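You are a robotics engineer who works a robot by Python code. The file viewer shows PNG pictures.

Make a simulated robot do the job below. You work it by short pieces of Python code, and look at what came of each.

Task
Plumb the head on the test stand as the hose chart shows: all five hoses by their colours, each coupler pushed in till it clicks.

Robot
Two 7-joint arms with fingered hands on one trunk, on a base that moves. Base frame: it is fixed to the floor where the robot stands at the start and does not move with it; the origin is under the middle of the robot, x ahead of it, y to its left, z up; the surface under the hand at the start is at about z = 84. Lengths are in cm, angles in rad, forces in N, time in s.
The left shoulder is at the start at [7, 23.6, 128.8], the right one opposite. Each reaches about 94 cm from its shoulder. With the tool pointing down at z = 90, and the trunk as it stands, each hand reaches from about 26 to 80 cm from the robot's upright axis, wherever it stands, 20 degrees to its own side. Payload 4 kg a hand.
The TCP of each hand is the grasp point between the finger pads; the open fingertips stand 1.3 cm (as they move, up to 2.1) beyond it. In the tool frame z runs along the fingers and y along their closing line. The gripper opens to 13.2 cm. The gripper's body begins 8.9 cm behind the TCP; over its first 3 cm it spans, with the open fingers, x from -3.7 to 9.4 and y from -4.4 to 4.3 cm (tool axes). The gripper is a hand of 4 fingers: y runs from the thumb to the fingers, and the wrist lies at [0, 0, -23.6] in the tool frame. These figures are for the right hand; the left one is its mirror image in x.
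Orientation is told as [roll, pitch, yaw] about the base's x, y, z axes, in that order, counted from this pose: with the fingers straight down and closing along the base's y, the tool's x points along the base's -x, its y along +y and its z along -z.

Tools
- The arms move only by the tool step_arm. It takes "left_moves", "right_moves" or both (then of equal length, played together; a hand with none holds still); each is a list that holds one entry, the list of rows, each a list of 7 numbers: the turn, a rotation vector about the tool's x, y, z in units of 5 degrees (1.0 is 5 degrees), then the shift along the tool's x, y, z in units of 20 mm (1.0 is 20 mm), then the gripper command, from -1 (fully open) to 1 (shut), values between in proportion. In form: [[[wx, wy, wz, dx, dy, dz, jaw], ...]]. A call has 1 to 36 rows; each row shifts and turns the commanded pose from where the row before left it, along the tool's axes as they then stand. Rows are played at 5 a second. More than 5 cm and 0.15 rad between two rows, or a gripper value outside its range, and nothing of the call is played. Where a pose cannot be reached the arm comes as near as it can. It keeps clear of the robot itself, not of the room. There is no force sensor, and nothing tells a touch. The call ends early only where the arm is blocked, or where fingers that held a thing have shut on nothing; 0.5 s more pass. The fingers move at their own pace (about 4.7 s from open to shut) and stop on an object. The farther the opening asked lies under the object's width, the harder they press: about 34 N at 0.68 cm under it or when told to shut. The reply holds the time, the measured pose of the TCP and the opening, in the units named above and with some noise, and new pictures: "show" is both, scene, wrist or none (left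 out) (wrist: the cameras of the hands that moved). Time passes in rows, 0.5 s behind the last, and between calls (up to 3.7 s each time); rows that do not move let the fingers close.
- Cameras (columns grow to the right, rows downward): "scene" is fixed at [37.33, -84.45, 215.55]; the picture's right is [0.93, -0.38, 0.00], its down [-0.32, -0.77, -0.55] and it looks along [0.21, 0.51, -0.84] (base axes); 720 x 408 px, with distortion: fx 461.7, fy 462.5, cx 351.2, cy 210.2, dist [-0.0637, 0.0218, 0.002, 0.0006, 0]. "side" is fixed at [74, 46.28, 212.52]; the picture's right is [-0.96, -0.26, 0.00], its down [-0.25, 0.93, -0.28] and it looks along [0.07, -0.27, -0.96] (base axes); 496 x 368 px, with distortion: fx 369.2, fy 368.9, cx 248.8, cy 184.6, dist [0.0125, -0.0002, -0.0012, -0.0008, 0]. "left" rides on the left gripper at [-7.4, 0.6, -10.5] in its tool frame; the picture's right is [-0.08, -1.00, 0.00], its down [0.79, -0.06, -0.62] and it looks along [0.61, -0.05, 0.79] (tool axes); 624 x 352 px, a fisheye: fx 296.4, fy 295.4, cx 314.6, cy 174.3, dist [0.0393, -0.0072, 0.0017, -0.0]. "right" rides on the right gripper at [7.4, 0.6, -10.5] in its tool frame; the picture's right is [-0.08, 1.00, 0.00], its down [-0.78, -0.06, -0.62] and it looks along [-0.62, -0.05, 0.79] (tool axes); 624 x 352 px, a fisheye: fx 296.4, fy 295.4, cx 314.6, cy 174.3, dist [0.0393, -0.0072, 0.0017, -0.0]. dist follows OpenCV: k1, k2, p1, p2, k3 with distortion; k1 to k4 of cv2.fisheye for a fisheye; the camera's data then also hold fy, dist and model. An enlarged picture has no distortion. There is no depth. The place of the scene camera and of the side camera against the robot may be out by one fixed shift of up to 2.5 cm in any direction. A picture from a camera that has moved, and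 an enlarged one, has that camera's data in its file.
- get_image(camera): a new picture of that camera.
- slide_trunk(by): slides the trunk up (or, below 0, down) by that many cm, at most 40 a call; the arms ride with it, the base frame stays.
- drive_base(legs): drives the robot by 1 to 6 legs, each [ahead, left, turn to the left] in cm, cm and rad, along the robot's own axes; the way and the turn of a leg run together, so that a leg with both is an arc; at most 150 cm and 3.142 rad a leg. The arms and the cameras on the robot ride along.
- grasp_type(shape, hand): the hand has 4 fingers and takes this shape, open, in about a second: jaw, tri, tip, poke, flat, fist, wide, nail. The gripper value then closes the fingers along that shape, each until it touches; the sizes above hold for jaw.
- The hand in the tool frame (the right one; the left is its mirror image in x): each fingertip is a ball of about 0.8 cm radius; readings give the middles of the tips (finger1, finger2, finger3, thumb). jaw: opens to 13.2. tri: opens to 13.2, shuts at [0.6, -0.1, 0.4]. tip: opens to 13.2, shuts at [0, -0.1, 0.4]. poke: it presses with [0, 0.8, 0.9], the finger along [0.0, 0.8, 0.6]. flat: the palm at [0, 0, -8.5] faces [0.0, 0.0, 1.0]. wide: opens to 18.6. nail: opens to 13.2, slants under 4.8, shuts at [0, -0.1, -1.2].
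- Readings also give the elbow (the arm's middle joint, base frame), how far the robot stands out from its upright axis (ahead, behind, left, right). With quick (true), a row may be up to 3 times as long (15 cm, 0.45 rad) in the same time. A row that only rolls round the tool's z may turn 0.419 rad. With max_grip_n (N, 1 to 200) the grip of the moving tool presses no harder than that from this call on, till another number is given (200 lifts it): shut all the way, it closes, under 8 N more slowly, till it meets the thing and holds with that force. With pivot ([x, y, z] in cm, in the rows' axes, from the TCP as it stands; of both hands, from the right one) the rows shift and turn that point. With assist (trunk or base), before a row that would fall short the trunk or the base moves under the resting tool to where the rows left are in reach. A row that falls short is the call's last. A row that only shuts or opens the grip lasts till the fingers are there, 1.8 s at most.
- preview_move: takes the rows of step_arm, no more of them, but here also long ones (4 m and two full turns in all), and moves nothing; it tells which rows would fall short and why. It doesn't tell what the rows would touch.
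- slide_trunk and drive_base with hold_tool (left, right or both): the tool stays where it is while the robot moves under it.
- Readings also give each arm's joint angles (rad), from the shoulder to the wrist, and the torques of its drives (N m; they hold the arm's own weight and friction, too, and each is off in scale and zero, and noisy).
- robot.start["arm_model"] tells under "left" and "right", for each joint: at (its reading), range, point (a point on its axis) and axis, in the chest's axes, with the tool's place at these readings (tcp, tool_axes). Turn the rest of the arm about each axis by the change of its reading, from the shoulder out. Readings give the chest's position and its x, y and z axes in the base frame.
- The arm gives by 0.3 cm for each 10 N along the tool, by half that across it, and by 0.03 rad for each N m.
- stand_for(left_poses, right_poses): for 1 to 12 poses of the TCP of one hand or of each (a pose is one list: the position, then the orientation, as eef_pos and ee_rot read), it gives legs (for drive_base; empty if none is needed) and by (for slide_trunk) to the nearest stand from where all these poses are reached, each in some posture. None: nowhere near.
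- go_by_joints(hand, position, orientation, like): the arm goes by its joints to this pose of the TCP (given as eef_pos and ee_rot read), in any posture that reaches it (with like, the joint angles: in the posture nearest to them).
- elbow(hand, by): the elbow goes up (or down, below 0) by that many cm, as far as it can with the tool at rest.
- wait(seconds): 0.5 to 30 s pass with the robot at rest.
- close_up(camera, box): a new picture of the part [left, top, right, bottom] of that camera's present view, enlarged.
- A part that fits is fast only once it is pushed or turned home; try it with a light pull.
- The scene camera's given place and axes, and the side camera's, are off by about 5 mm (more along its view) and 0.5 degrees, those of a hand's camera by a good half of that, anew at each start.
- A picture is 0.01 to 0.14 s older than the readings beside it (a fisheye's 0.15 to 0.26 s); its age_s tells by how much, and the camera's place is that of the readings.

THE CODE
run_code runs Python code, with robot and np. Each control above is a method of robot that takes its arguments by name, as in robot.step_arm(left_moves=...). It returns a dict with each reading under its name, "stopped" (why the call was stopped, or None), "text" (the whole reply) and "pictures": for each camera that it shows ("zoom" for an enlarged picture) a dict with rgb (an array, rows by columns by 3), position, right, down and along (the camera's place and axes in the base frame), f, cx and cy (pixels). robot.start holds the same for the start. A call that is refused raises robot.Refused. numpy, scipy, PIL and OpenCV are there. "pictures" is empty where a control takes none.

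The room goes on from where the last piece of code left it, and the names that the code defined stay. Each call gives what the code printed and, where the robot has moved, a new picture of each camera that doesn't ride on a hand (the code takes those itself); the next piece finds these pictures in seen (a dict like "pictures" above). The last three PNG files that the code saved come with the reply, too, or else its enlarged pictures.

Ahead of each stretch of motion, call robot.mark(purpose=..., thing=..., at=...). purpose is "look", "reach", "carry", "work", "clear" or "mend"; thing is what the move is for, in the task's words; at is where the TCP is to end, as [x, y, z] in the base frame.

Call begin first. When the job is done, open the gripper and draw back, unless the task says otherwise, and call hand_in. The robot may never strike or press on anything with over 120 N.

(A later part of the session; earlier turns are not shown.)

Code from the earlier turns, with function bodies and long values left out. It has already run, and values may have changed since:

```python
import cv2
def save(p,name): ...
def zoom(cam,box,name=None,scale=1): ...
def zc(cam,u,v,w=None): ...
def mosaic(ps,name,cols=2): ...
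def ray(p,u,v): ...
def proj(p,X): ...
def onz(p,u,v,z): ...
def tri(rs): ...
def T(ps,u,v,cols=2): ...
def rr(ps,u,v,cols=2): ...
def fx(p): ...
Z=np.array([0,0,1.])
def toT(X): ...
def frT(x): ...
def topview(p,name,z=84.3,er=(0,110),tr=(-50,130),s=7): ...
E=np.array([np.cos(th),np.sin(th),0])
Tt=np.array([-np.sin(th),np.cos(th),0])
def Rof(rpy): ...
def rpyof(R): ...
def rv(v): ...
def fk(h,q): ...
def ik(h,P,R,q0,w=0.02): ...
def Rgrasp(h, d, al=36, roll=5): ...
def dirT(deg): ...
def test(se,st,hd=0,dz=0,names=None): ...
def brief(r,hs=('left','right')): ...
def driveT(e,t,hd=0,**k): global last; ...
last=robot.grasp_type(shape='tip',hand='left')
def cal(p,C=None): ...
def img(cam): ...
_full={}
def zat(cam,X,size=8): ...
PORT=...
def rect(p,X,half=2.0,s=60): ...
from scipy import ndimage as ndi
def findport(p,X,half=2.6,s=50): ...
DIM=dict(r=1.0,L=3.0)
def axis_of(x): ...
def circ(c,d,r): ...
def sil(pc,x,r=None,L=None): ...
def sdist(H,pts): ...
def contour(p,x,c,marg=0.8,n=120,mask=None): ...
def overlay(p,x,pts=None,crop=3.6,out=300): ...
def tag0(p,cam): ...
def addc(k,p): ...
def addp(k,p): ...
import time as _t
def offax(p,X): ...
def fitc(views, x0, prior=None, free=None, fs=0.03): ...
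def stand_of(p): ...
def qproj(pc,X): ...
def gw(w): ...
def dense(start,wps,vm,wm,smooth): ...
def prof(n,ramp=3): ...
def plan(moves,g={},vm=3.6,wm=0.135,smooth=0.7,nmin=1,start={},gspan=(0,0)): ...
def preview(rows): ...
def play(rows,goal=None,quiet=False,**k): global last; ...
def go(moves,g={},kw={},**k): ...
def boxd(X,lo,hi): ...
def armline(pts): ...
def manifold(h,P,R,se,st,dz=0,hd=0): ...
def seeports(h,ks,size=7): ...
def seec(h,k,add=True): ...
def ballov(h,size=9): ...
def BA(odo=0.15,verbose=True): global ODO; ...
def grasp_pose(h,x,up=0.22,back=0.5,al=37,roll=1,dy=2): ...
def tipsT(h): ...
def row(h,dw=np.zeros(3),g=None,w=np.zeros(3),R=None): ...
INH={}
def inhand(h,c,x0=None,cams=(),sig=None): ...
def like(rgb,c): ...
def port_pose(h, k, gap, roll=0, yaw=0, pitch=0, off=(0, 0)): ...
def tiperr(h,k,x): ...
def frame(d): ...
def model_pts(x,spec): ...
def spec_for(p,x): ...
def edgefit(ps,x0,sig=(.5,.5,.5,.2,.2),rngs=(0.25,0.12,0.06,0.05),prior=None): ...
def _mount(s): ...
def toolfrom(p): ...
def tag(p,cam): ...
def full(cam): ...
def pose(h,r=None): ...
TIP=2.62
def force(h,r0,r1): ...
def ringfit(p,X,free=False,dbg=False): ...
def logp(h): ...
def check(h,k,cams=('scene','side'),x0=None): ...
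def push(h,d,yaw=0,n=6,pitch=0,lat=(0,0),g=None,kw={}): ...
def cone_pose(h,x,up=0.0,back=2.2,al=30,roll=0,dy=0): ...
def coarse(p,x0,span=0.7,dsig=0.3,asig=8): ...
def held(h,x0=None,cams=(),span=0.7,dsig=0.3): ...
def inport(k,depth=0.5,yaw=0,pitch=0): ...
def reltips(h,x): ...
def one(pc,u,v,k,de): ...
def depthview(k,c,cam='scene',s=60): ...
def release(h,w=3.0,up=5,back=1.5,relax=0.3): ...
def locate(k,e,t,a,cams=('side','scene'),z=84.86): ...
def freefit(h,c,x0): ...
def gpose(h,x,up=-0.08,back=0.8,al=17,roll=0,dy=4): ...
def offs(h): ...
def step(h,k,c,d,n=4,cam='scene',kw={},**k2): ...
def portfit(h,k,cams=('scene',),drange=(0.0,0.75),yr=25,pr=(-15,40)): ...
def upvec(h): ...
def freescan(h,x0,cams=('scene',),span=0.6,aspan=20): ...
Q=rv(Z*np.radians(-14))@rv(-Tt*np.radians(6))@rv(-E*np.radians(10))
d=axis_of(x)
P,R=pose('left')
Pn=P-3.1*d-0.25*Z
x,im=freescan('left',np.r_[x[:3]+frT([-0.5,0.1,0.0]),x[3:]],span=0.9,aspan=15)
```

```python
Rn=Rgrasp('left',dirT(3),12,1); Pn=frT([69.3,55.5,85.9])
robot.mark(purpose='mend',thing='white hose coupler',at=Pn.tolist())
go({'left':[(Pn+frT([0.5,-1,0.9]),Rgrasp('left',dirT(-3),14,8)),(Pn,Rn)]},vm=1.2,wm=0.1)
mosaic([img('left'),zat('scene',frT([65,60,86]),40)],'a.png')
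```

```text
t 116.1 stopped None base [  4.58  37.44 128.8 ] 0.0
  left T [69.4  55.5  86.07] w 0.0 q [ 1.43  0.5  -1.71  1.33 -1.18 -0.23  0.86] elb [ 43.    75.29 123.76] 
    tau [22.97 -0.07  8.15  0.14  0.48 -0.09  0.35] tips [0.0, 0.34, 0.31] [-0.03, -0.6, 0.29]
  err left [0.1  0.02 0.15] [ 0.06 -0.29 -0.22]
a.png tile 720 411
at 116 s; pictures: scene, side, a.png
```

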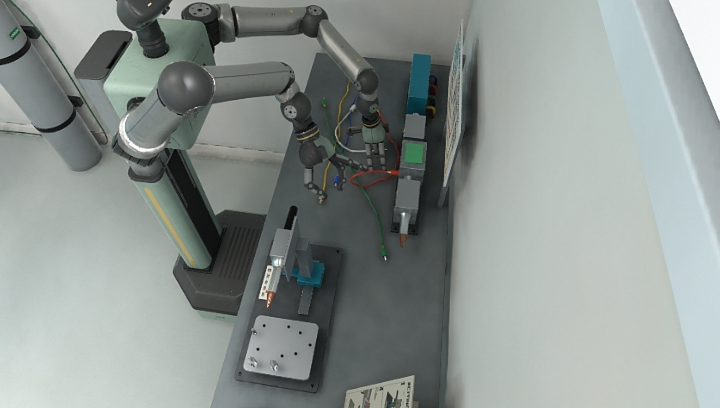

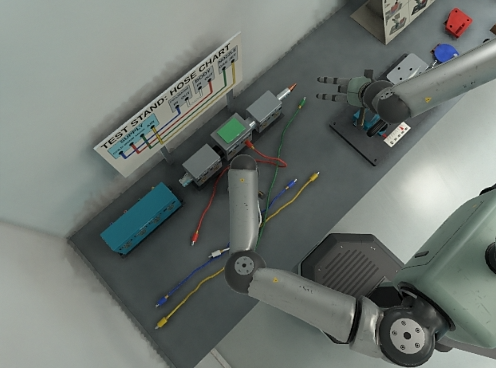

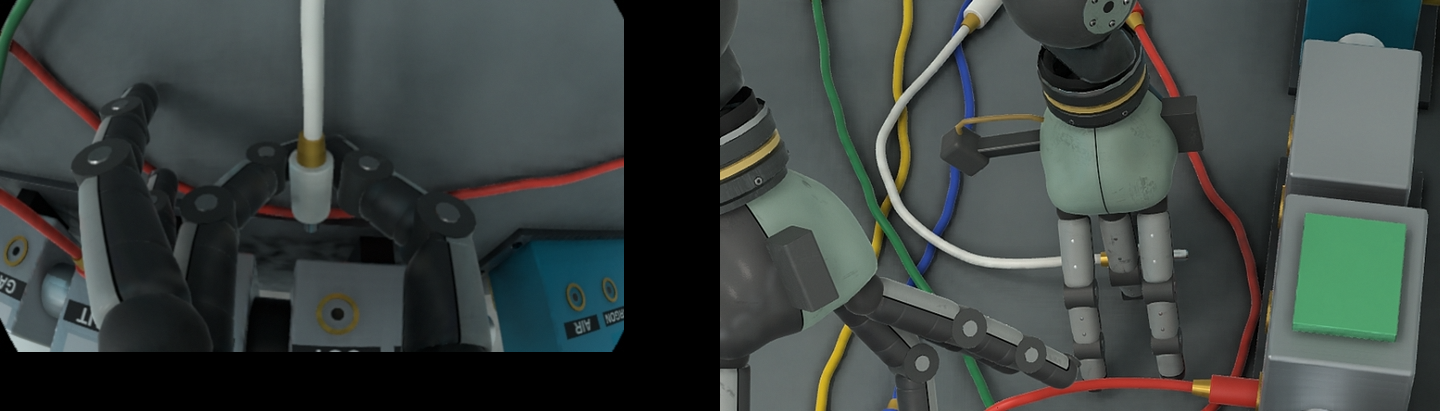

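```python
g=gw(2.8); play({'left':[row('left',g=g),row('left',g=g)]}); rh=last
x,im=freescan('left',np.r_[frT([70.3,55.5,84.86]),np.radians(3),0],span=1.0,aspan=10); offs('left')
mosaic(im+[img('left')],'a.png',3)
```

```text
t 117.2 stopped None base [  4.58  37.44 128.8 ] 0.0
  left T [69.41 55.48 86.07] w 2.86 q [ 1.43  0.5  -1.71  1.33 -1.18 -0.23  0.86] elb [ 43.    75.29 123.76] 
    tau [22.65  0.14  8.37  0.39  0.4  -0.17  0.39] tips [0.04, 2.17, 0.5] [-0.02, -2.24, 0.42]
scan [69.51 55.36 83.87] [ 0.59 -5.92] score 0.56 in tool [-0.38  0.12  2.16] [0.95 0.04 0.31]
pinch along -0.17 above 1.73
a.png tile 624 420
at 118 s; pictures: scene, side, a.png
```

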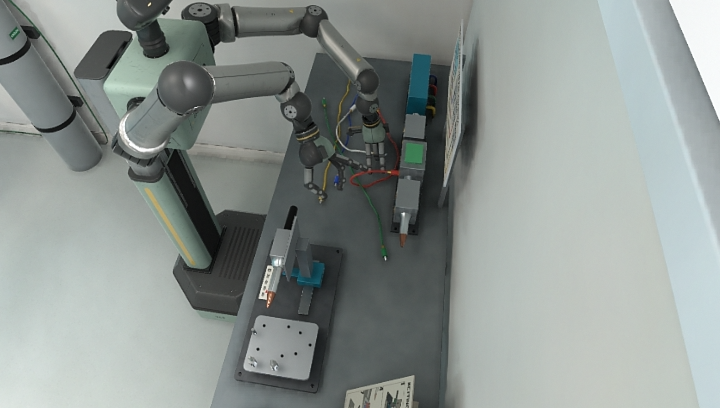

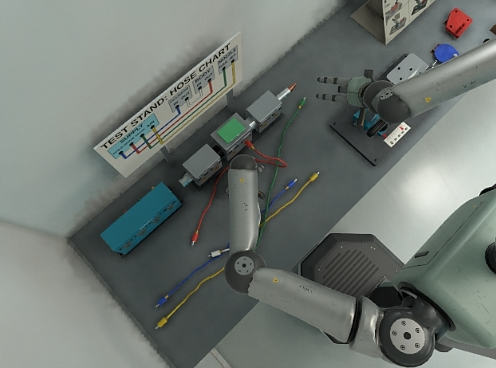

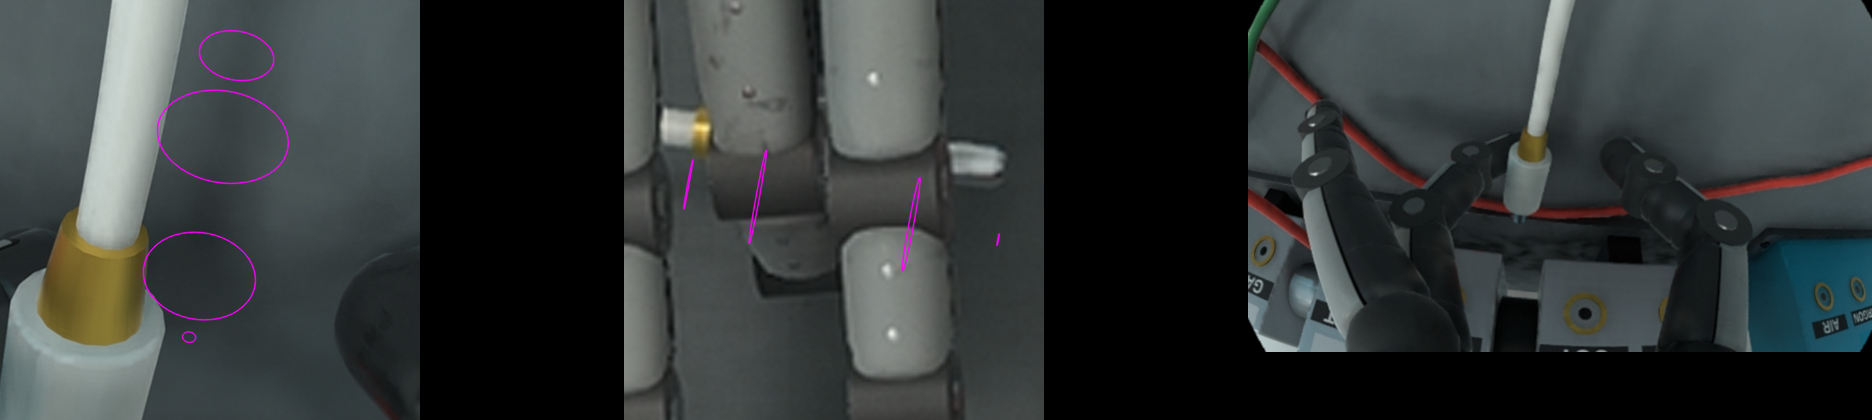

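```python
_full.clear(); a=img('left')
g=gw(5.5); play({'left':[row('left',0.1*Tt,g=g),row('left',0.2*Tt,g=g),row('left',0.2*Tt,g=g),row('left',0.1*Tt,g=g),row('left',g=g)]}); rh=last
mosaic([a,img('left')],'a.png',2)
```

```text
t 118.6 stopped None base [  4.58  37.44 128.8 ] 0.0
  left T [69.39 55.96 86.1 ] w 5.44 q [ 1.43  0.51 -1.71  1.34 -1.18 -0.23  0.85] elb [ 42.99  75.55 123.75] 
    tau [22.29  0.01  8.22  0.34  0.41 -0.18  0.41] tips [-0.06, 3.54, 0.54] [-0.02, -3.67, 0.33]
a.png tile 624 352
at 119 s; pictures: scene, side, a.png
```

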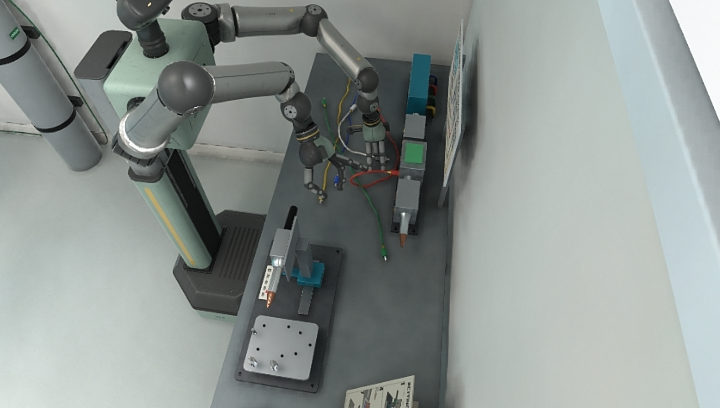

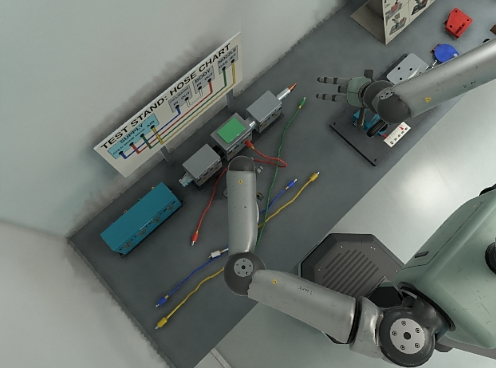

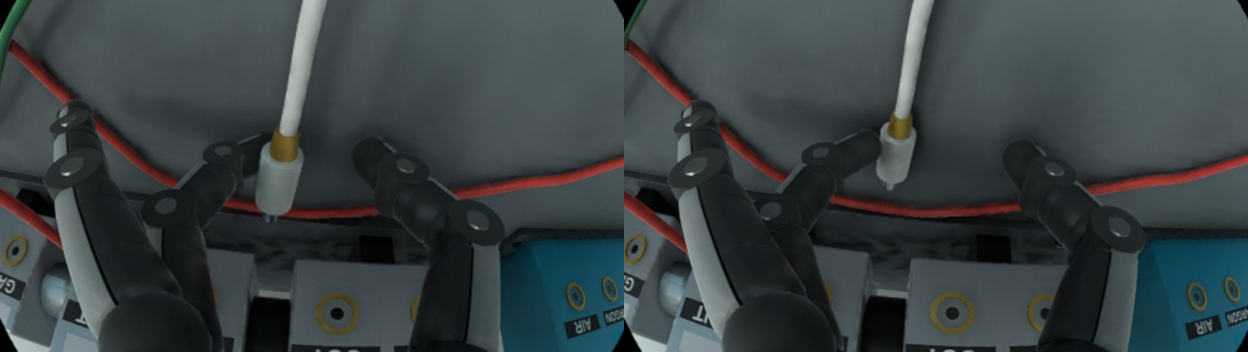

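```python
x,im=freescan('left',np.r_[frT([70.0,53.9,84.86]),np.radians(-3),0],span=0.7,aspan=10); offs('left')
mosaic(im,'a.png',3)
```

```text
scan [70.55 53.91 84.94] [-6.11  1.48] score 3.08 in tool [0.86 2.19 1.4 ] [0.97 0.16 0.19]
pinch along -1.4 above 0.78
a.png tile 420 420
at 119 s; pictures: a.png
```

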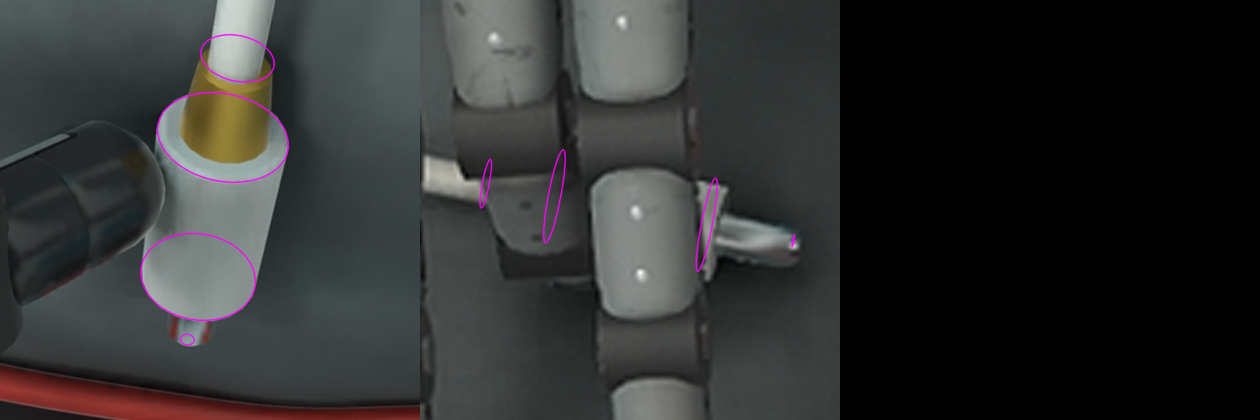

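```python
def pick(h,x,al=15,roll=-1,dy=3,back=0.8,via=None,N=14):
    x=x.copy(); x[2]=84.86; x[4]=0; Pg,Rg=gpose(h,x,up=-0.08,back=back,al=al,roll=roll,dy=dy); rh=last
    go({h:([(Pg+via,Rg)] if via is not None else [])+[(Pg,Rg)]},{h:gw(2.5)},vm=1.0,smooth=0.4,gspan=(0.3,0)); print('F',force(h,rh,last))
    x,im=held(h,x,span=0.6,dsig=0.15); t=reltips(h,x); a,u=offs(h)
    if u>0.42 or abs(a+back)>0.35 or abs(t[1,1]+t[3,1])>1.0: print('NOT CLOSING'); return x,im,False
    play({h:[row(h,g=1),row(h,g=1)]},max_grip_n=N,quiet=True); print('F',force(h,rh,last))
    x,im2=held(h,x,span=0.6,dsig=0.15); a,u=offs(h); print(last[h+'_width'],last[h+'_fingertips'])
    return x,im+im2,u<0.4
x,im,ok=pick('left',x,via=0.7*Z)
mosaic(im+[ballov('left',7)],'a.png',3)
```

```text
time: 121.1
left_eef_pos: [87.52, 10.22, 85.63]
left_ee_rot: [-0.018, 0.257, 2.443]
left_width: 2.43
left_shape: tip
left_fingertips: [[-2.27, 10.28, -1.21], [-0.05, 2.31, 0.66], [2.33, 10.28, -1.21], [-0.04, -2.5, 0.52]]
left_joint angles: [1.447, 0.485, -1.77, 1.367, -1.108, -0.239, 0.696]
left_joint torques: [20.3, -0.16, 7.05, 0.24, 0.43, -0.16, 0.36]
left_elbow: [75.46, 41.89, 124.31]
right_eef_pos: [59.65, -17.23, 114.77]
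right_ee_rot: [0.003, -0.627, -1.324]
right_width: 3.09
right_shape: tip
right_fingertips: [[2.37, 10.15, -1.19], [-0.05, 2.43, 0.6], [-2.3, 10.29, -1.23], [0.02, -2.55, 0.26]]
right_joint angles: [2.484, 0.262, -2.311, 2.049, -1.278, 0.148, 2.295]
right_joint torques: [16.71, 1.29, 4.27, -5.39, -0.66, -0.46, 0.28]
right_elbow: [33.54, -11.42, 154.31]
left joints allow a turn about the tool's z of: [4.014, -2.618]
trunk travel left (down, up): [-76.7, 17.3]
robot x, y, heading: [23.21, 29.73, -0.541]
stands out: [66.9, 28.8, 44.9, 37.6]
chest position: [23.85, 29.48, 128.78]
chest axes: [[0.8592, -0.5116, -0.0036], [0.5116, 0.8592, -0.0002], [0.0032, -0.0017, 1.0]]
stopped in row 6 (left hand): the held thing left the tool; the commanded pose is now the measured one
t 121.1 stopped stopped in row 6 (left hand): the held thing left the tool; the commanded pose is now the measured one base [  4.58  37.44 128.78] 0.0
  left T [69.76 53.84 85.63] w 2.43 q [ 1.45  0.48 -1.77  1.37 -1.11 -0.24  0.7 ] elb [ 43.11  74.77 124.31] 
    tau [20.3  -0.16  7.05  0.24  0.43 -0.16  0.36] tips [-0.05, 2.31, 0.66] [-0.04, -2.5, 0.52]
  err left [ 0.03 -0.22  0.43] [-0.09  0.3   0.22]
F [ 1.02 -0.34 -4.25]
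held [70.65 53.92 85.36] [-8.96  8.09] in tool [ 0.85 -0.32  0.52] [ 0.99 -0.    0.12] cost 39.0
tips rel (along,left,up) finger [-0.88 -2.63 -0.28] thumb [-0.88  2.18 -0.07]
pinch along -0.88 above -0.17
F [-0.14 -0.8  -2.45]
held [70.93 53.67 85.52] [-5.57  2.32] in tool [1.24 0.17 0.3 ] [ 0.97 -0.05  0.22] cost 40.0
pinch along -1.19 above -0.41
0.38 [[-2.3, 8.93, -0.12], [-0.01, 0.89, 0.54], [2.26, 8.6, -0.1], [-0.03, -1.06, 0.33]]
a.png tile 624 624
at 123 s; pictures: scene, side, a.png
```

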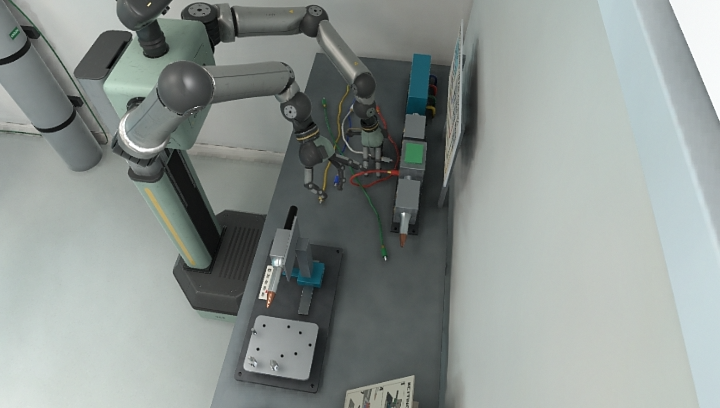

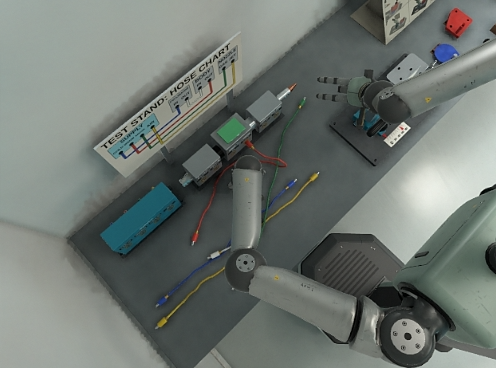

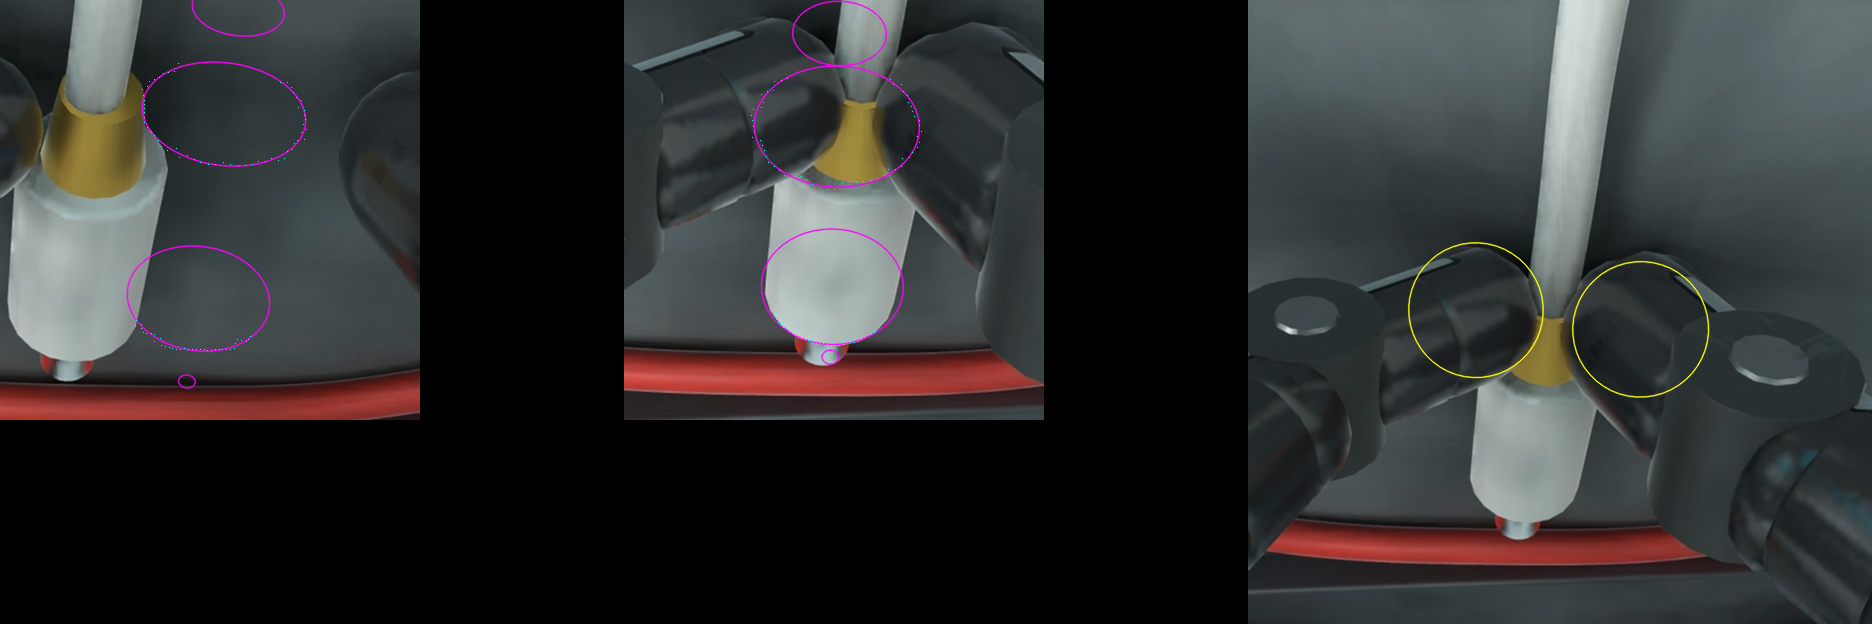

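```python
x,im=freescan('left',np.r_[frT([72.0,53.6,84.86]),np.radians(-8),0],span=0.6,aspan=8); offs('left')
g=gw(2.8); play({'left':[row('left',0.15*Z,g=g),row('left',0.1*Z,g=g),row('left',g=g)]}); rh=last
x,im2=freescan('left',np.r_[frT([72.0,53.4,84.86]),np.radians(-8),0],span=0.7,aspan=10); offs('left'); reltips('left',x)
mosaic(im+im2+[img('left')],'a.png',3)
```

```text
scan [72.42 53.62 84.62] [-10.21   3.78] score 2.09 in tool [2.45 0.01 1.55] [0.98 0.03 0.19]
pinch along -2.63 above 0.63
t 124.2 stopped None base [  4.58  37.44 128.78] 0.0
  left T [69.71 53.95 85.65] w 2.8 q [ 1.45  0.49 -1.77  1.37 -1.11 -0.24  0.7 ] elb [ 43.46  74.87 124.23] 
    tau [22.77  0.    8.47  0.22  0.4  -0.11  0.39] tips [0.02, 2.19, 0.45] [-0.03, -2.39, 0.43]
scan [72.22 52.99 84.93] [-12.74   1.7 ] score 2.88 in tool [2.37 0.76 1.4 ] [0.97 0.07 0.22]
pinch along -2.58 above 0.41
tips rel (along,left,up) finger [-2.4  -1.61  0.38] thumb [-2.77  2.96  0.47]
a.png tile 624 420
at 124 s; pictures: scene, side, a.png
```

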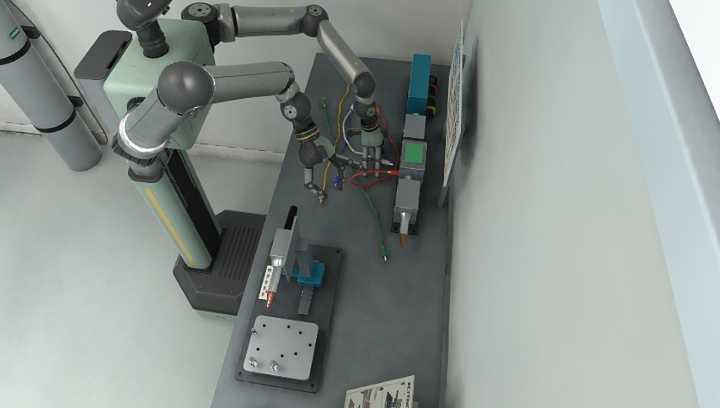

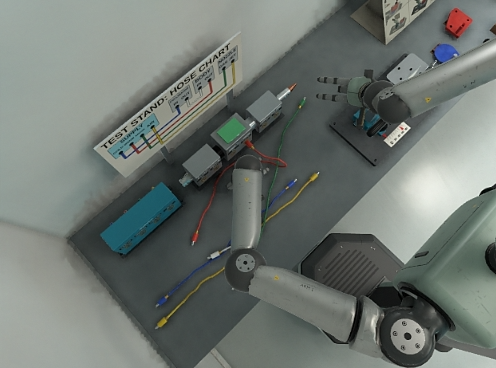

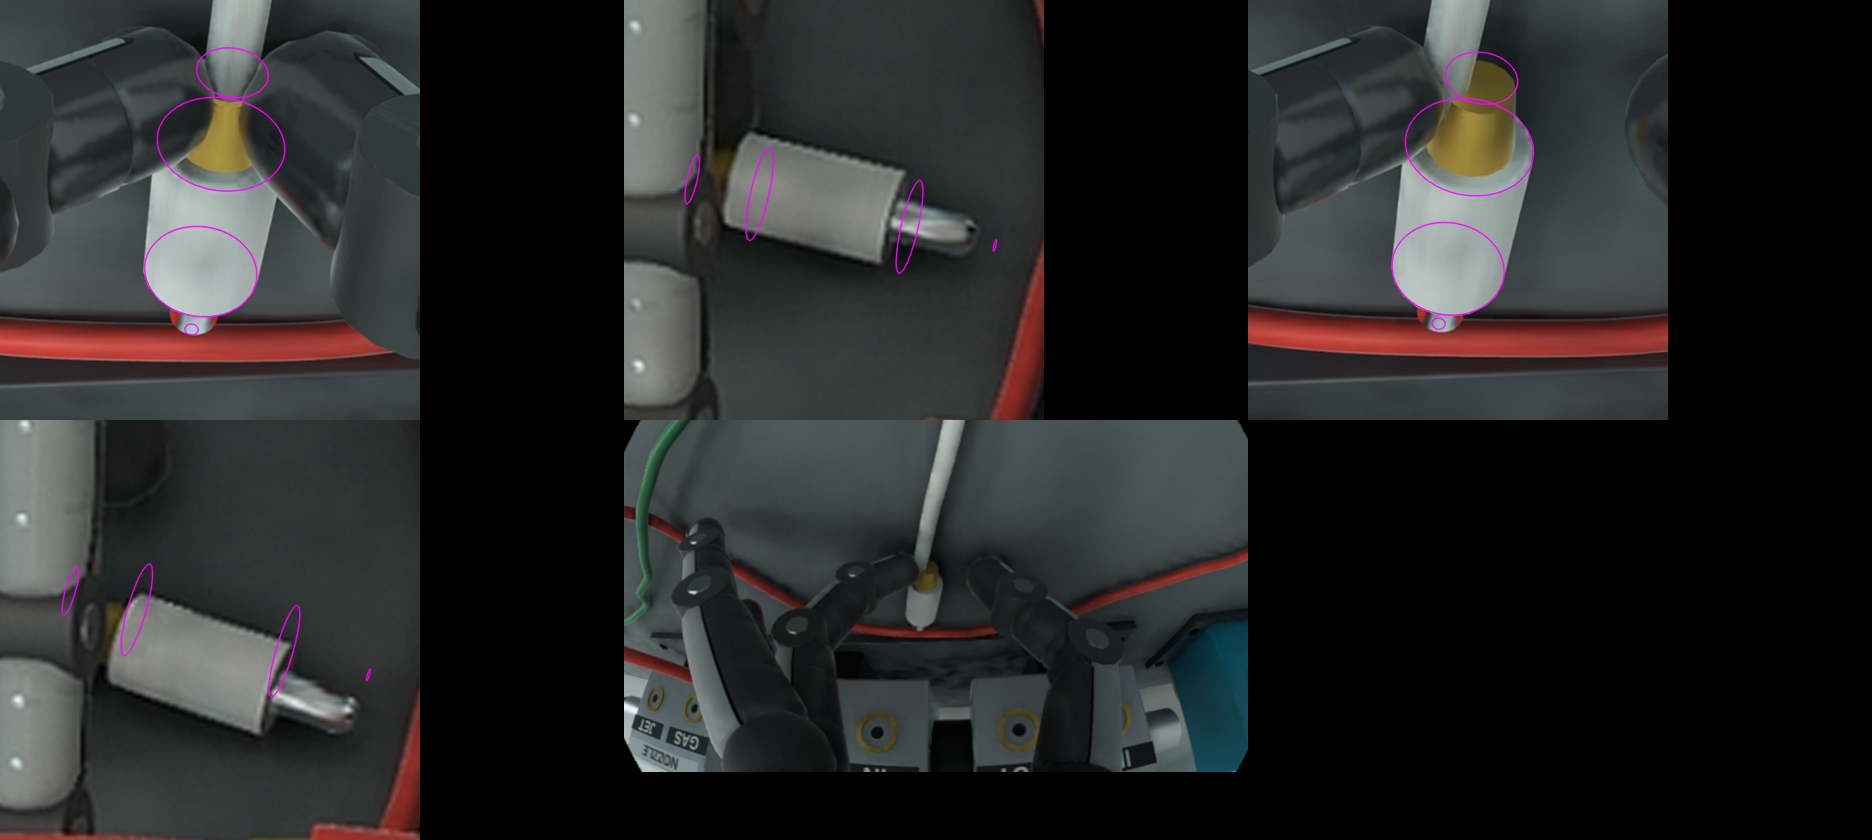

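```python
Rg=Rgrasp('left',dirT(-17),15,-1); Pg=frT([71.45,52.9,84.8])-Rg@np.array([0,-0.05,0.45])
print(toT(Pg+np.array(last['left_fingertips']+[[2.3,7,-4.5],[-2.3,7,-4.5]])@Rg.T))
rows=plan({'left':[(Pg+0.25*Z,Rg),(Pg,Rg)]},vm=1.0); rows['left']+=[row('left',g=1,R=Rg)]*2
play(rows,max_grip_n=14); print('F',force('left',rh,last),last['left_fingertips'])
x,im=freescan('left',np.r_[frT([72.2,52.75,84.86]),np.radians(-13),0],span=0.7,aspan=8); offs('left'); reltips('left',x)
x,im2=held('left',x,span=0.3,dsig=0.15); offs('left')
mosaic(im+im2+[img('left')],'a.png',3)
```

```text
[[65.81 43.74 85.72]
 [70.81 50.75 84.77]
 [70.34 42.76 86.68]
 [72.1  55.15 84.85]
 [70.26 45.79 90.05]
 [66.02 47.11 88.86]]
t 127.4 stopped None base [  4.59  37.44 128.78] 0.0
  left T [71.31 52.65 85.46] w 1.34 q [ 1.45  0.45 -1.79  1.29 -1.06 -0.19  0.52] elb [ 44.06  73.58 124.28] 
    tau [20.09 -1.01  6.89  0.7   0.31  0.34  0.42] tips [-0.02, 1.3, 0.39] [-0.09, -1.51, 0.34]
F [-0.31 -1.3  -4.66] [[-2.25, 8.87, -0.12], [-0.02, 1.3, 0.39], [2.22, 8.82, -0.07], [-0.09, -1.51, 0.34]]
scan [72.66 52.53 84.78] [-16.34   1.44] score 2.19 in tool [ 1.08 -0.06  0.86] [ 0.97 -0.02  0.24]
pinch along -1.22 above 0.2
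tips rel (along,left,up) finger [-1.2  -1.34  0.16] thumb [-1.23  1.46  0.25]
held [72.17 52.73 85.09] [-21.64   3.16] in tool [ 0.64 -0.11  0.42] [0.98 0.07 0.21] cost 37.3
pinch along -0.69 above -0.09
a.png tile 624 420
at 127 s; pictures: scene, side, a.png
```

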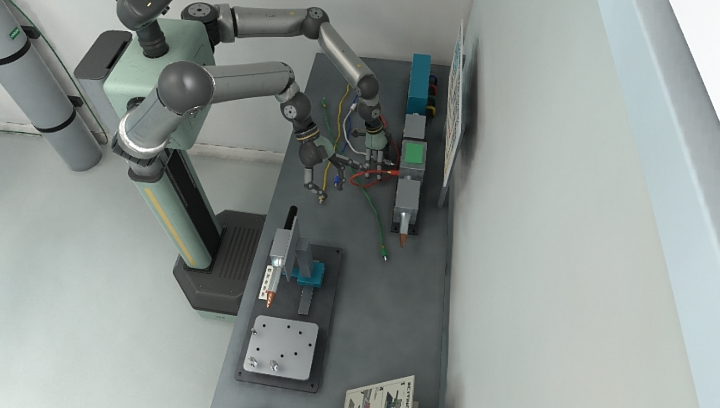

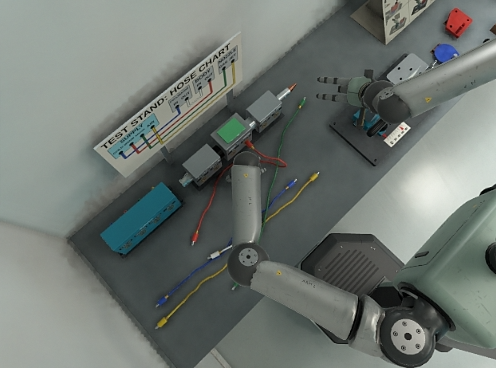

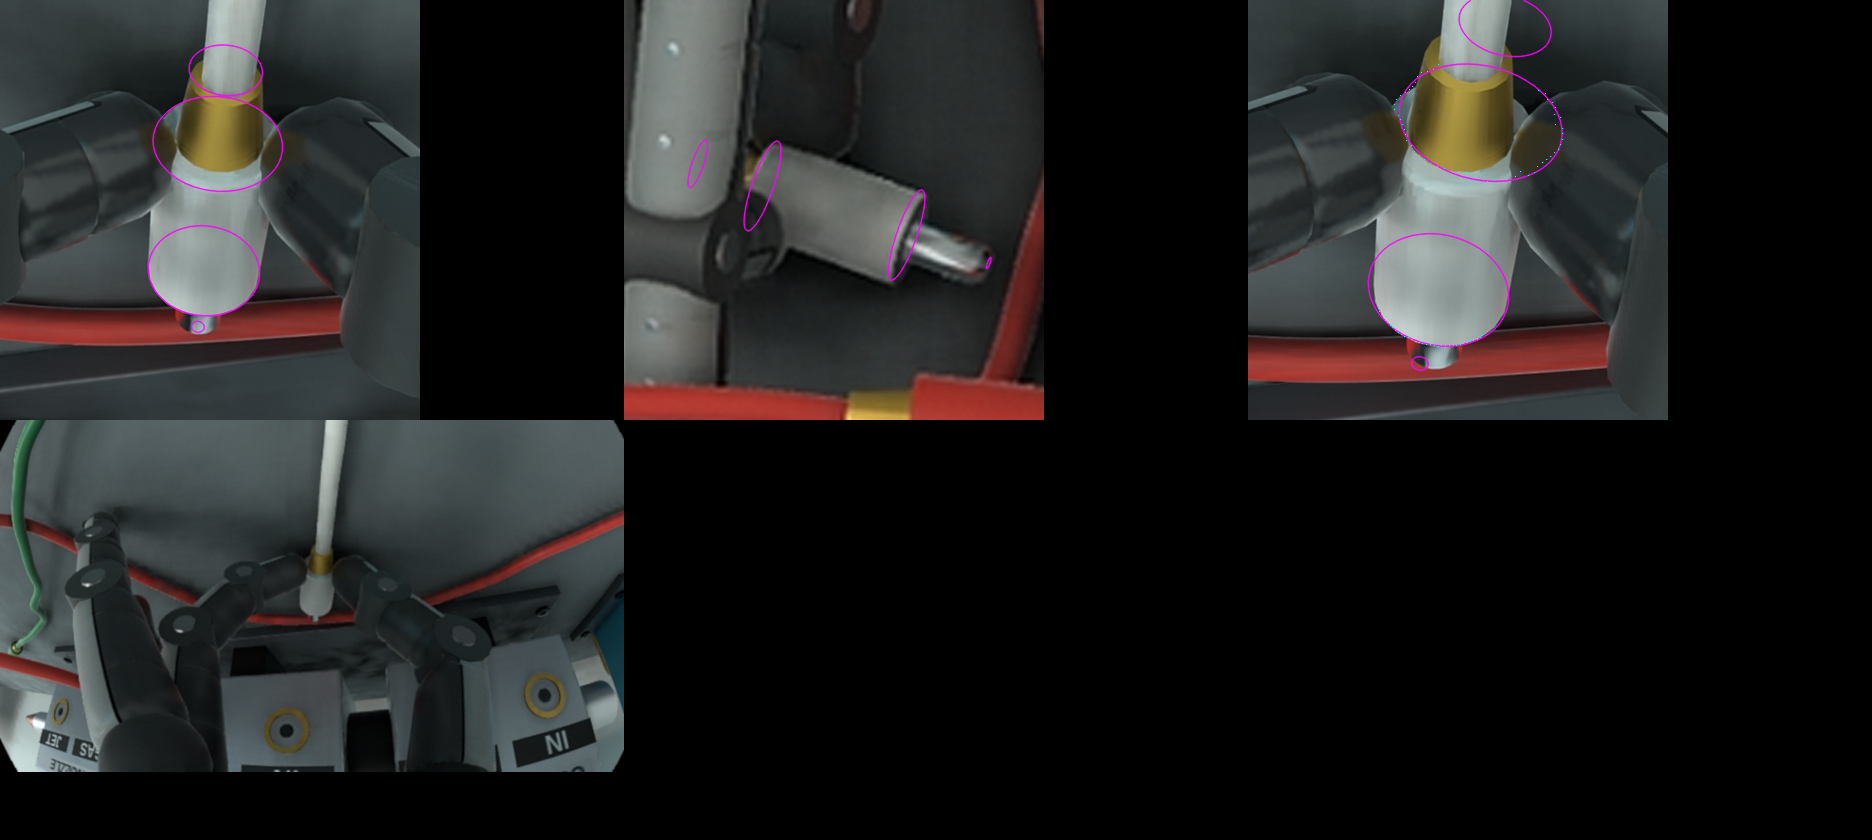

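```python
from scipy.optimize import differential_evolution,minimize
def scan(h,x0=None,cams=('scene',),span=0.5,aspan=10,dsig=0.3,tie=None):
    P,R=pose(h)
    if x0 is None:
        ct,dt=INH[h]; d=R@dt; x0=np.r_[P+R@ct,np.arctan2(d@Tt,d@E),np.arcsin(d[2])]
    p=zat(h,x0[:3],7); pc=cal(p); C0=pc['position']
    f=p['rgb'].astype(np.float32); ch=np.stack([f[...,0]-f[...,1],f[...,2]-f[...,1],f.mean(2)*0.8],2); L=DIM['L']; r=DIM['r']
    A_=np.stack([pc['right'],pc['down'],pc['along']],1); vv=(x0[:3]-C0)/np.linalg.norm(x0[:3]-C0)
    tips=(P+np.array(last[h+'_fingertips'])@R.T)[[1,3]]; tv=tips-C0; td=np.linalg.norm(tv,axis=1); tv/=td[:,None]
    def pj(X): c=(X-C0)@A_; return pc['f']*c[:,:2]/c[:,2:]+[pc['cx'],pc['cy']]
    ls=np.linspace
    # a, r, angle, side flag, dr/da
    B=np.array([(-L/2,r,a,0,0) for a in ls(-2.3,2.3,31)]+[(L/2,r,a,0,0) for a in ls(-1.35,1.35,25)]+[(a,r,0,s,0) for s in(1,-1) for a in ls(-1.2,1.25,14)]+[(-1.4,0.55,a,0,0) for a in ls(-1.3,1.3,15)]+[(-2.4,0.42,a,0,0) for a in ls(-1.8,1.8,9)]+[(a,0.55+(a+1.4)*0.13,0,s,0.13) for s in(1,-1) for a in ls(-2.3,-1.5,5)])
    def pts(x):
        d=axis_of(x); l,u=frame(d); v=C0-x[:3]; p0=np.arctan2(v@u,v@l); ph=p0+B[:,2]+B[:,3]*np.arccos(np.minimum(B[:,1]/np.hypot(v@u,v@l),1))
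        rad=np.cos(ph)[:,None]*l+np.sin(ph)[:,None]*u; X=x[:3]+B[:,:1]*d+B[:,1:2]*rad
        T_=np.where(B[:,3:4]!=0,d+B[:,4:5]*rad,-np.sin(ph)[:,None]*l+np.cos(ph)[:,None]*u); return X,T_
    def vis(x):
        X,_=pts(x); w=X-C0; dist=np.linalg.norm(w,axis=1); w/=dist[:,None]; ok=np.ones(len(X),bool)
        for v,dd,rb in zip(tv,td,(0.85,1.0)):
            b=(w@v)*dd; disc=rb*rb-(dd*dd-b*b); ok&=~((disc>0)&(b-np.sqrt(np.maximum(disc,0))<dist))
        return ok
    def score(x,gx,gy,m):
        X,T_=pts(x); q=pj(X); t=pj(X+0.01*T_)-q; t/=np.linalg.norm(t,axis=1)[:,None]
        q=q.astype(np.float32)[None]; ax=cv2.remap(gx,q[...,0],q[...,1],cv2.INTER_LINEAR)[0]; ay=cv2.remap(gy,q[...,0],q[...,1],cv2.INTER_LINEAR)[0]
        gn=np.linalg.norm(ax*t[:,1:2]-ay*t[:,0:1],axis=1); gt=np.linalg.norm(ax*t[:,0:1]+ay*t[:,1:2],axis=1)
        pen=0.01*((x[:3]-x0[:3])@vv/dsig)**2
        return -np.sqrt(np.maximum(gn-1.5*gt,0))[m].mean()+pen
    G=lambda s:(ndi.gaussian_filter(ch,(s,s,0),order=(0,1,0)),ndi.gaussian_filter(ch,(s,s,0),order=(1,0,0)))
    w=np.array([span]*3+[np.radians(aspan)]*2); g5,g3,g2=G(6),G(3.5),G(1.8); allm=np.ones(len(B),bool)
    nm=lambda x,g,m,k:minimize(score,x,args=(*g,m),method='Nelder-Mead',options=dict(initial_simplex=x+k*np.vstack([np.zeros(5),np.diag([.05,.05,.05,.02,.02])]),maxfev=400))
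    c=[differential_evolution(score,list(zip(x0-w,x0+w)),args=(*g5,allm),popsize=12,maxiter=40,seed=s,polish=False,tol=0.003).x for s in(0,1)]+[nm(x0,g5,allm,3).x]
    c=[nm(y,g3,allm,2).x for y in c]; s=min([nm(y,g2,allm,1) for y in c],key=lambda s:s.fun); s=nm(s.x,g2,vis(s.x),1)
    x=s.x; INH[h]=(R.T@(x[:3]-P),R.T@axis_of(x)); SC[h]=-s.fun; print('scan',toT(x[:3]),np.degrees(x[3:]),'score',round(-s.fun,2),'in tool',*INH[h])
    return x,[overlay(p,x,crop=2.6,out=420)]+[overlay(zat(cm,x[:3]),x,out=420) for cm in cams]
SC={}
t0=_t.time(); x,im=scan('left',np.r_[frT([72.6,52.53,84.8]),np.radians(-16),0]); offs('left'); print(_t.time()-t0)
robot.mark(purpose='carry',thing='white hose coupler to BODY IN',at=(PORT['BIN']-3.3*E).tolist())
P,R=pose('left')
go({'left':[(P+frT([0,0.5,1.0]),R),(frT([71,53.5,88.5]),Rgrasp('left',dirT(-10),15,14))]},vm=1.5,wm=0.1)
x,im2=scan('left'); offs('left'); print(tipsT('left'))
mosaic(im+im2+[img('left')],'a.png',3)
```

```text
scan [72.72 52.52 84.74] [-16.78   1.15] score 3.15 in tool [ 1.12 -0.07  0.91] [ 0.97 -0.01  0.25]
pinch along -1.27 above 0.24
5.36528754234314
t 129.0 stopped None base [  4.58  37.44 128.74] 0.0
  left T [70.94 53.39 88.41] w 1.31 q [ 1.42  0.61 -1.66  1.34 -1.02 -0.02  0.58] elb [ 41.21  78.5  123.73] 
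    tau [22.95  0.64  8.97  0.88  0.75 -0.01  0.42] tips [-0.01, 1.36, 0.52] [-0.09, -1.51, 0.34]
  err left [-0.07 -0.01 -0.15] [-0.41  0.21  0.28]
scan [72.24 53.17 87.74] [-8.94  1.96] score 3.0 in tool [ 1.14 -0.05  0.94] [ 0.98 -0.    0.22]
pinch along -1.27 above 0.24
[[67.57 46.3  89.27]
 [70.81 52.05 88.2 ]
 [71.95 45.81 90.5 ]
 [71.16 54.85 87.64]]
a.png tile 624 420
at 129 s; pictures: scene, side, a.png
```

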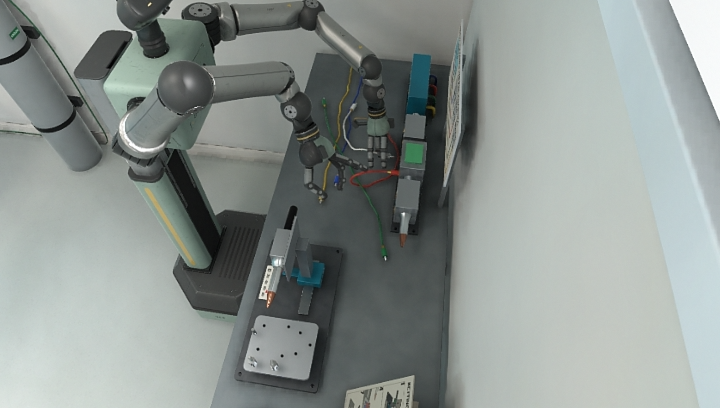

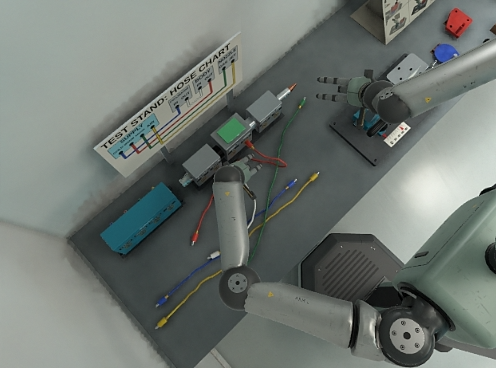

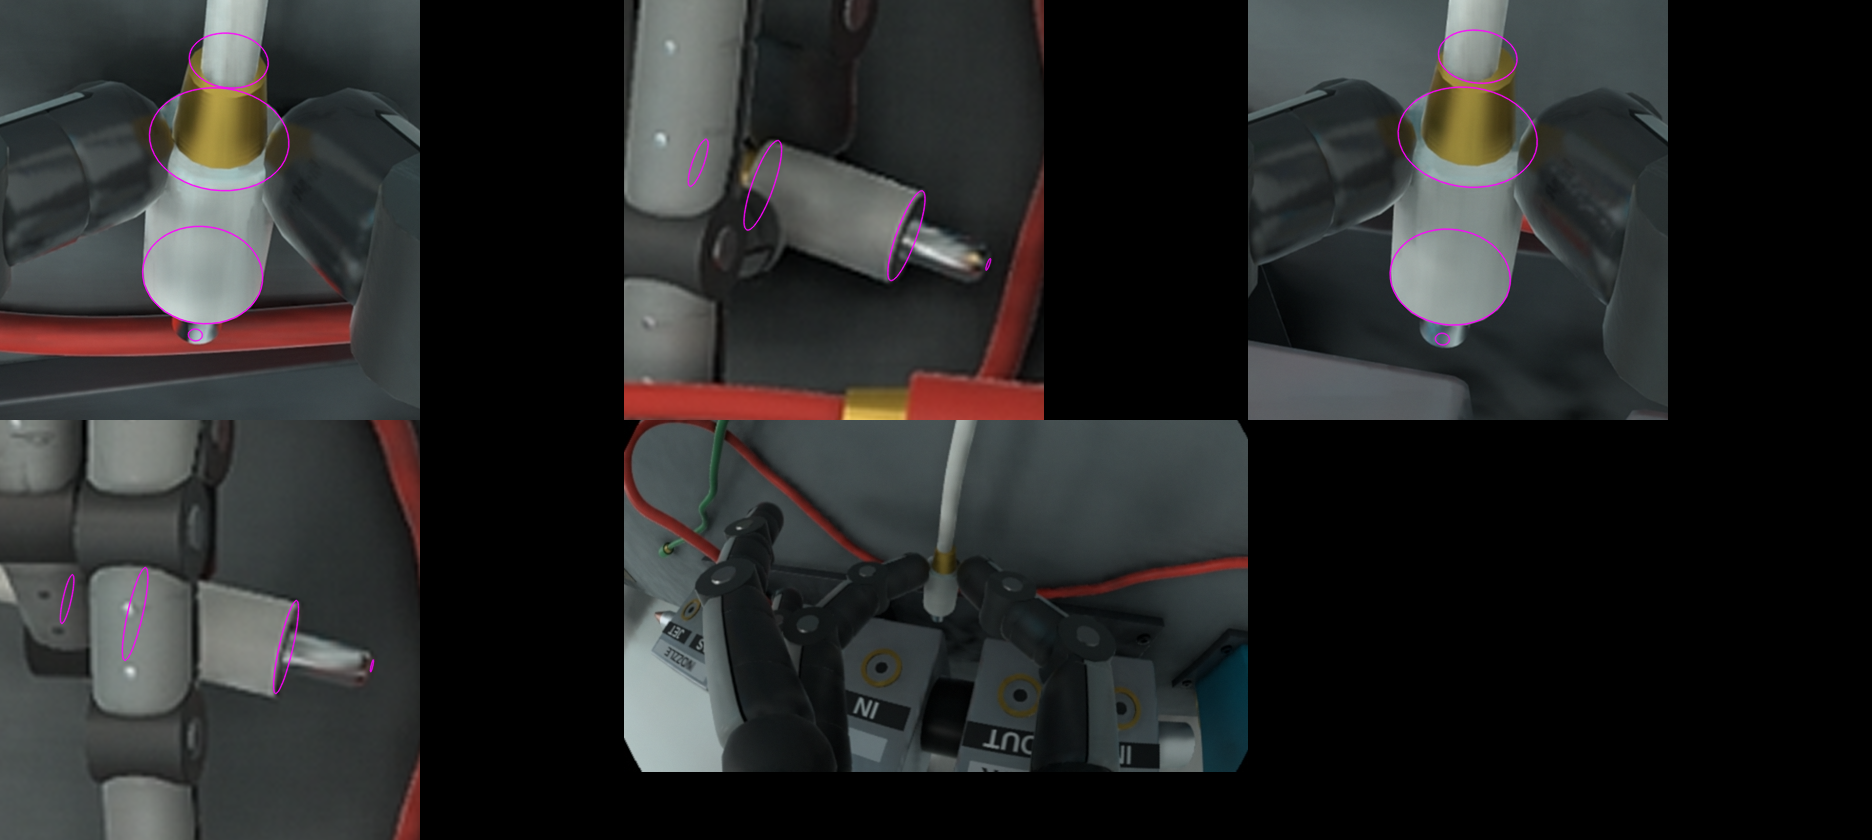

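```python
def check(h,k,cams=('scene',),x0=None,**kw):
    x,im=scan(h,x0,cams,**kw); o=ringfit(zat(h,PORT[k],6),PORT[k])
    off=(0,0) if o is None else tuple(toT(o)[1:])
    e=toT(x[:3]+axis_of(x)*TIP-PORT[k])-[0,*off]; print('ring off',np.array(off),'TIP-PORT',e,'idle front',round(tipsT(h)[2][0]+0.8-toT(PORT[k])[0],2)); offs(h)
    return x,off,e,im
Pp,Rp=port_pose('left','BIN',0.7,roll=20,yaw=1,pitch=0)
go({'left':[(Pp+frT([-1,2.5,0.6]),Rp),(Pp+frT([-0.7,0.3,0.2]),Rp),(Pp,Rp)]},vm=1.5,wm=0.1)
x,OFF,e,im=check('left','BIN')
if SC['left']>2.3:
    go({'left':[port_pose('left','BIN',0.1,roll=20,yaw=1,off=OFF)]},vm=0.4); r0=last
    x,OFF,e,im2=check('left','BIN'); im+=im2
mosaic(im,'a.png',2)
```

```text
t 130.9 stopped None base [  4.58  37.44 128.74] 0.0
  left T [72.58 49.74 91.23] w 1.32 q [ 1.42  0.54 -1.58  1.28 -1.05  0.02  0.72] elb [ 42.58  76.71 124.16] 
    tau [22.85 -0.37  9.1   0.98  0.98  0.04  0.45] tips [-0.01, 1.36, 0.52] [-0.09, -1.51, 0.34]
  err left [-0.17 -0.17 -0.15] [ 0.04  0.16 -0.41]
scan [73.77 49.54 90.4 ] [-2.3   0.02] score 2.77 in tool [ 1.13 -0.03  0.94] [0.97 0.01 0.22]
ring off [-0.1  -0.23] TIP-PORT [-0.89 -0.16  0.09] idle front -1.89
pinch along -1.26 above 0.23
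t 132.8 stopped None base [  4.58  37.44 128.74] 0.0
  left T [73.28 49.77 91.26] w 1.35 q [ 1.42  0.53 -1.58  1.25 -1.05  0.01  0.74] elb [ 43.01  76.22 123.93] 
    tau [23.75 -0.28  9.    0.77  1.1   0.12  0.42] tips [-0.01, 1.36, 0.52] [-0.09, -1.51, 0.34]
  err left [-0.01  0.02  0.21] [ 0.04 -0.33  0.27]
scan [74.52 49.69 90.57] [0.05 0.99] score 2.89 in tool [ 1.11 -0.05  0.88] [0.98 0.01 0.21]
ring off [ 0.04 -0.13] TIP-PORT [-0.14 -0.03  0.2 ] idle front -0.92
pinch along -1.23 above 0.2
a.png tile 420 420
at 133 s; pictures: scene, side, a.png
```

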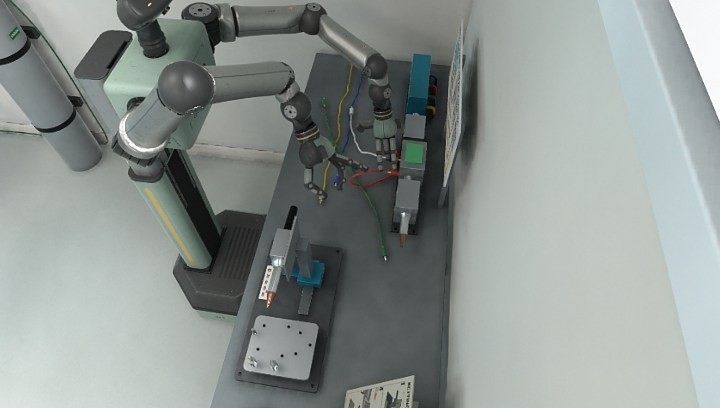

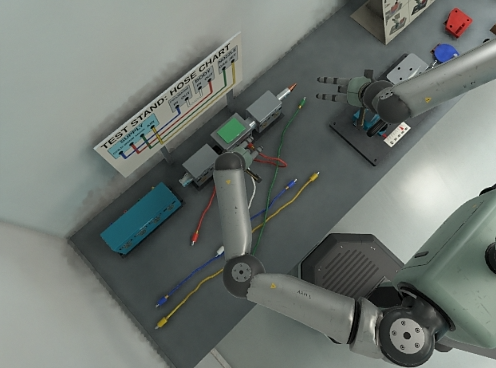

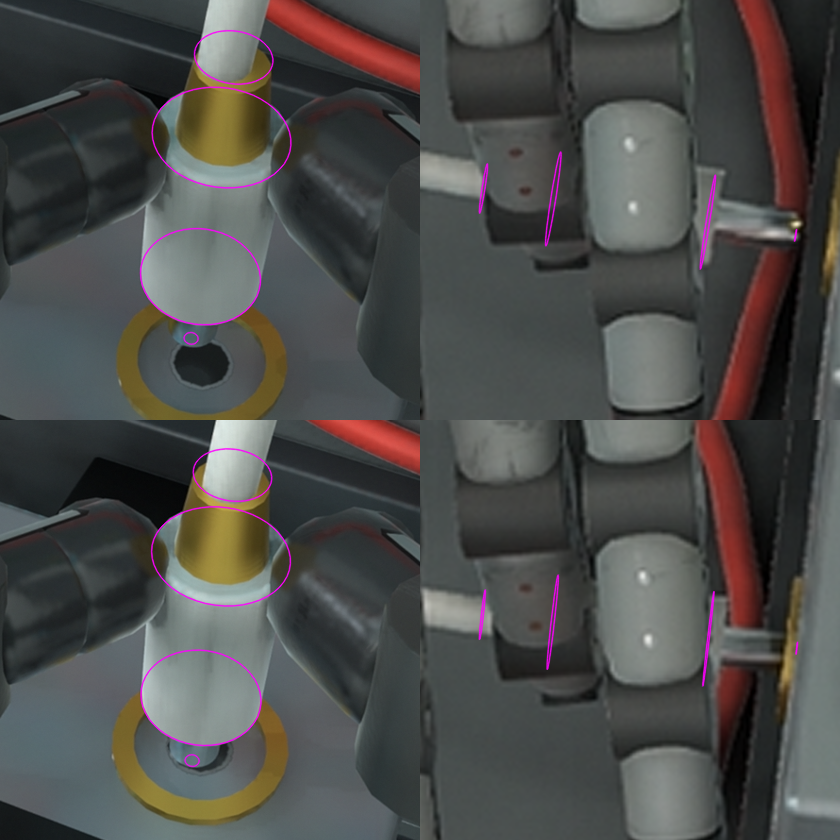

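```python
play({'left':[row('left',frT([0,0.04,-0.13])),row('left',0.1*E),row('left',0.12*E),row('left',0.1*E)]}); print('F',force('left',r0,last))
x,OFF,e,im=check('left','BIN')
mosaic(im+[depthview('BIN','w')],'a.png',3)
```

```text
t 134.6 stopped None base [  4.58  37.44 128.74] 0.0
  left T [73.59 49.79 91.07] w 1.35 q [ 1.42  0.52 -1.58  1.23 -1.04  0.02  0.73] elb [ 42.99  75.95 124.16] 
    tau [24.75 -0.33  9.33 -0.05  1.73 -0.27  0.4 ] tips [0.02, 1.36, 0.41] [-0.09, -1.51, 0.34]
F [ 2.84 -0.28 -0.35]
scan [74.81 49.86 90.51] [0.25 2.89] score 2.85 in tool [ 1.08 -0.04  0.82] [0.98 0.02 0.18]
ring off [ 0.15 -0.02] TIP-PORT [0.15 0.03 0.12] idle front -0.58
pinch along -1.17 above 0.24
scene sleeve front -2.07 rear -1.92
a.png tile 420 420
at 135 s; pictures: scene, side, a.png
```

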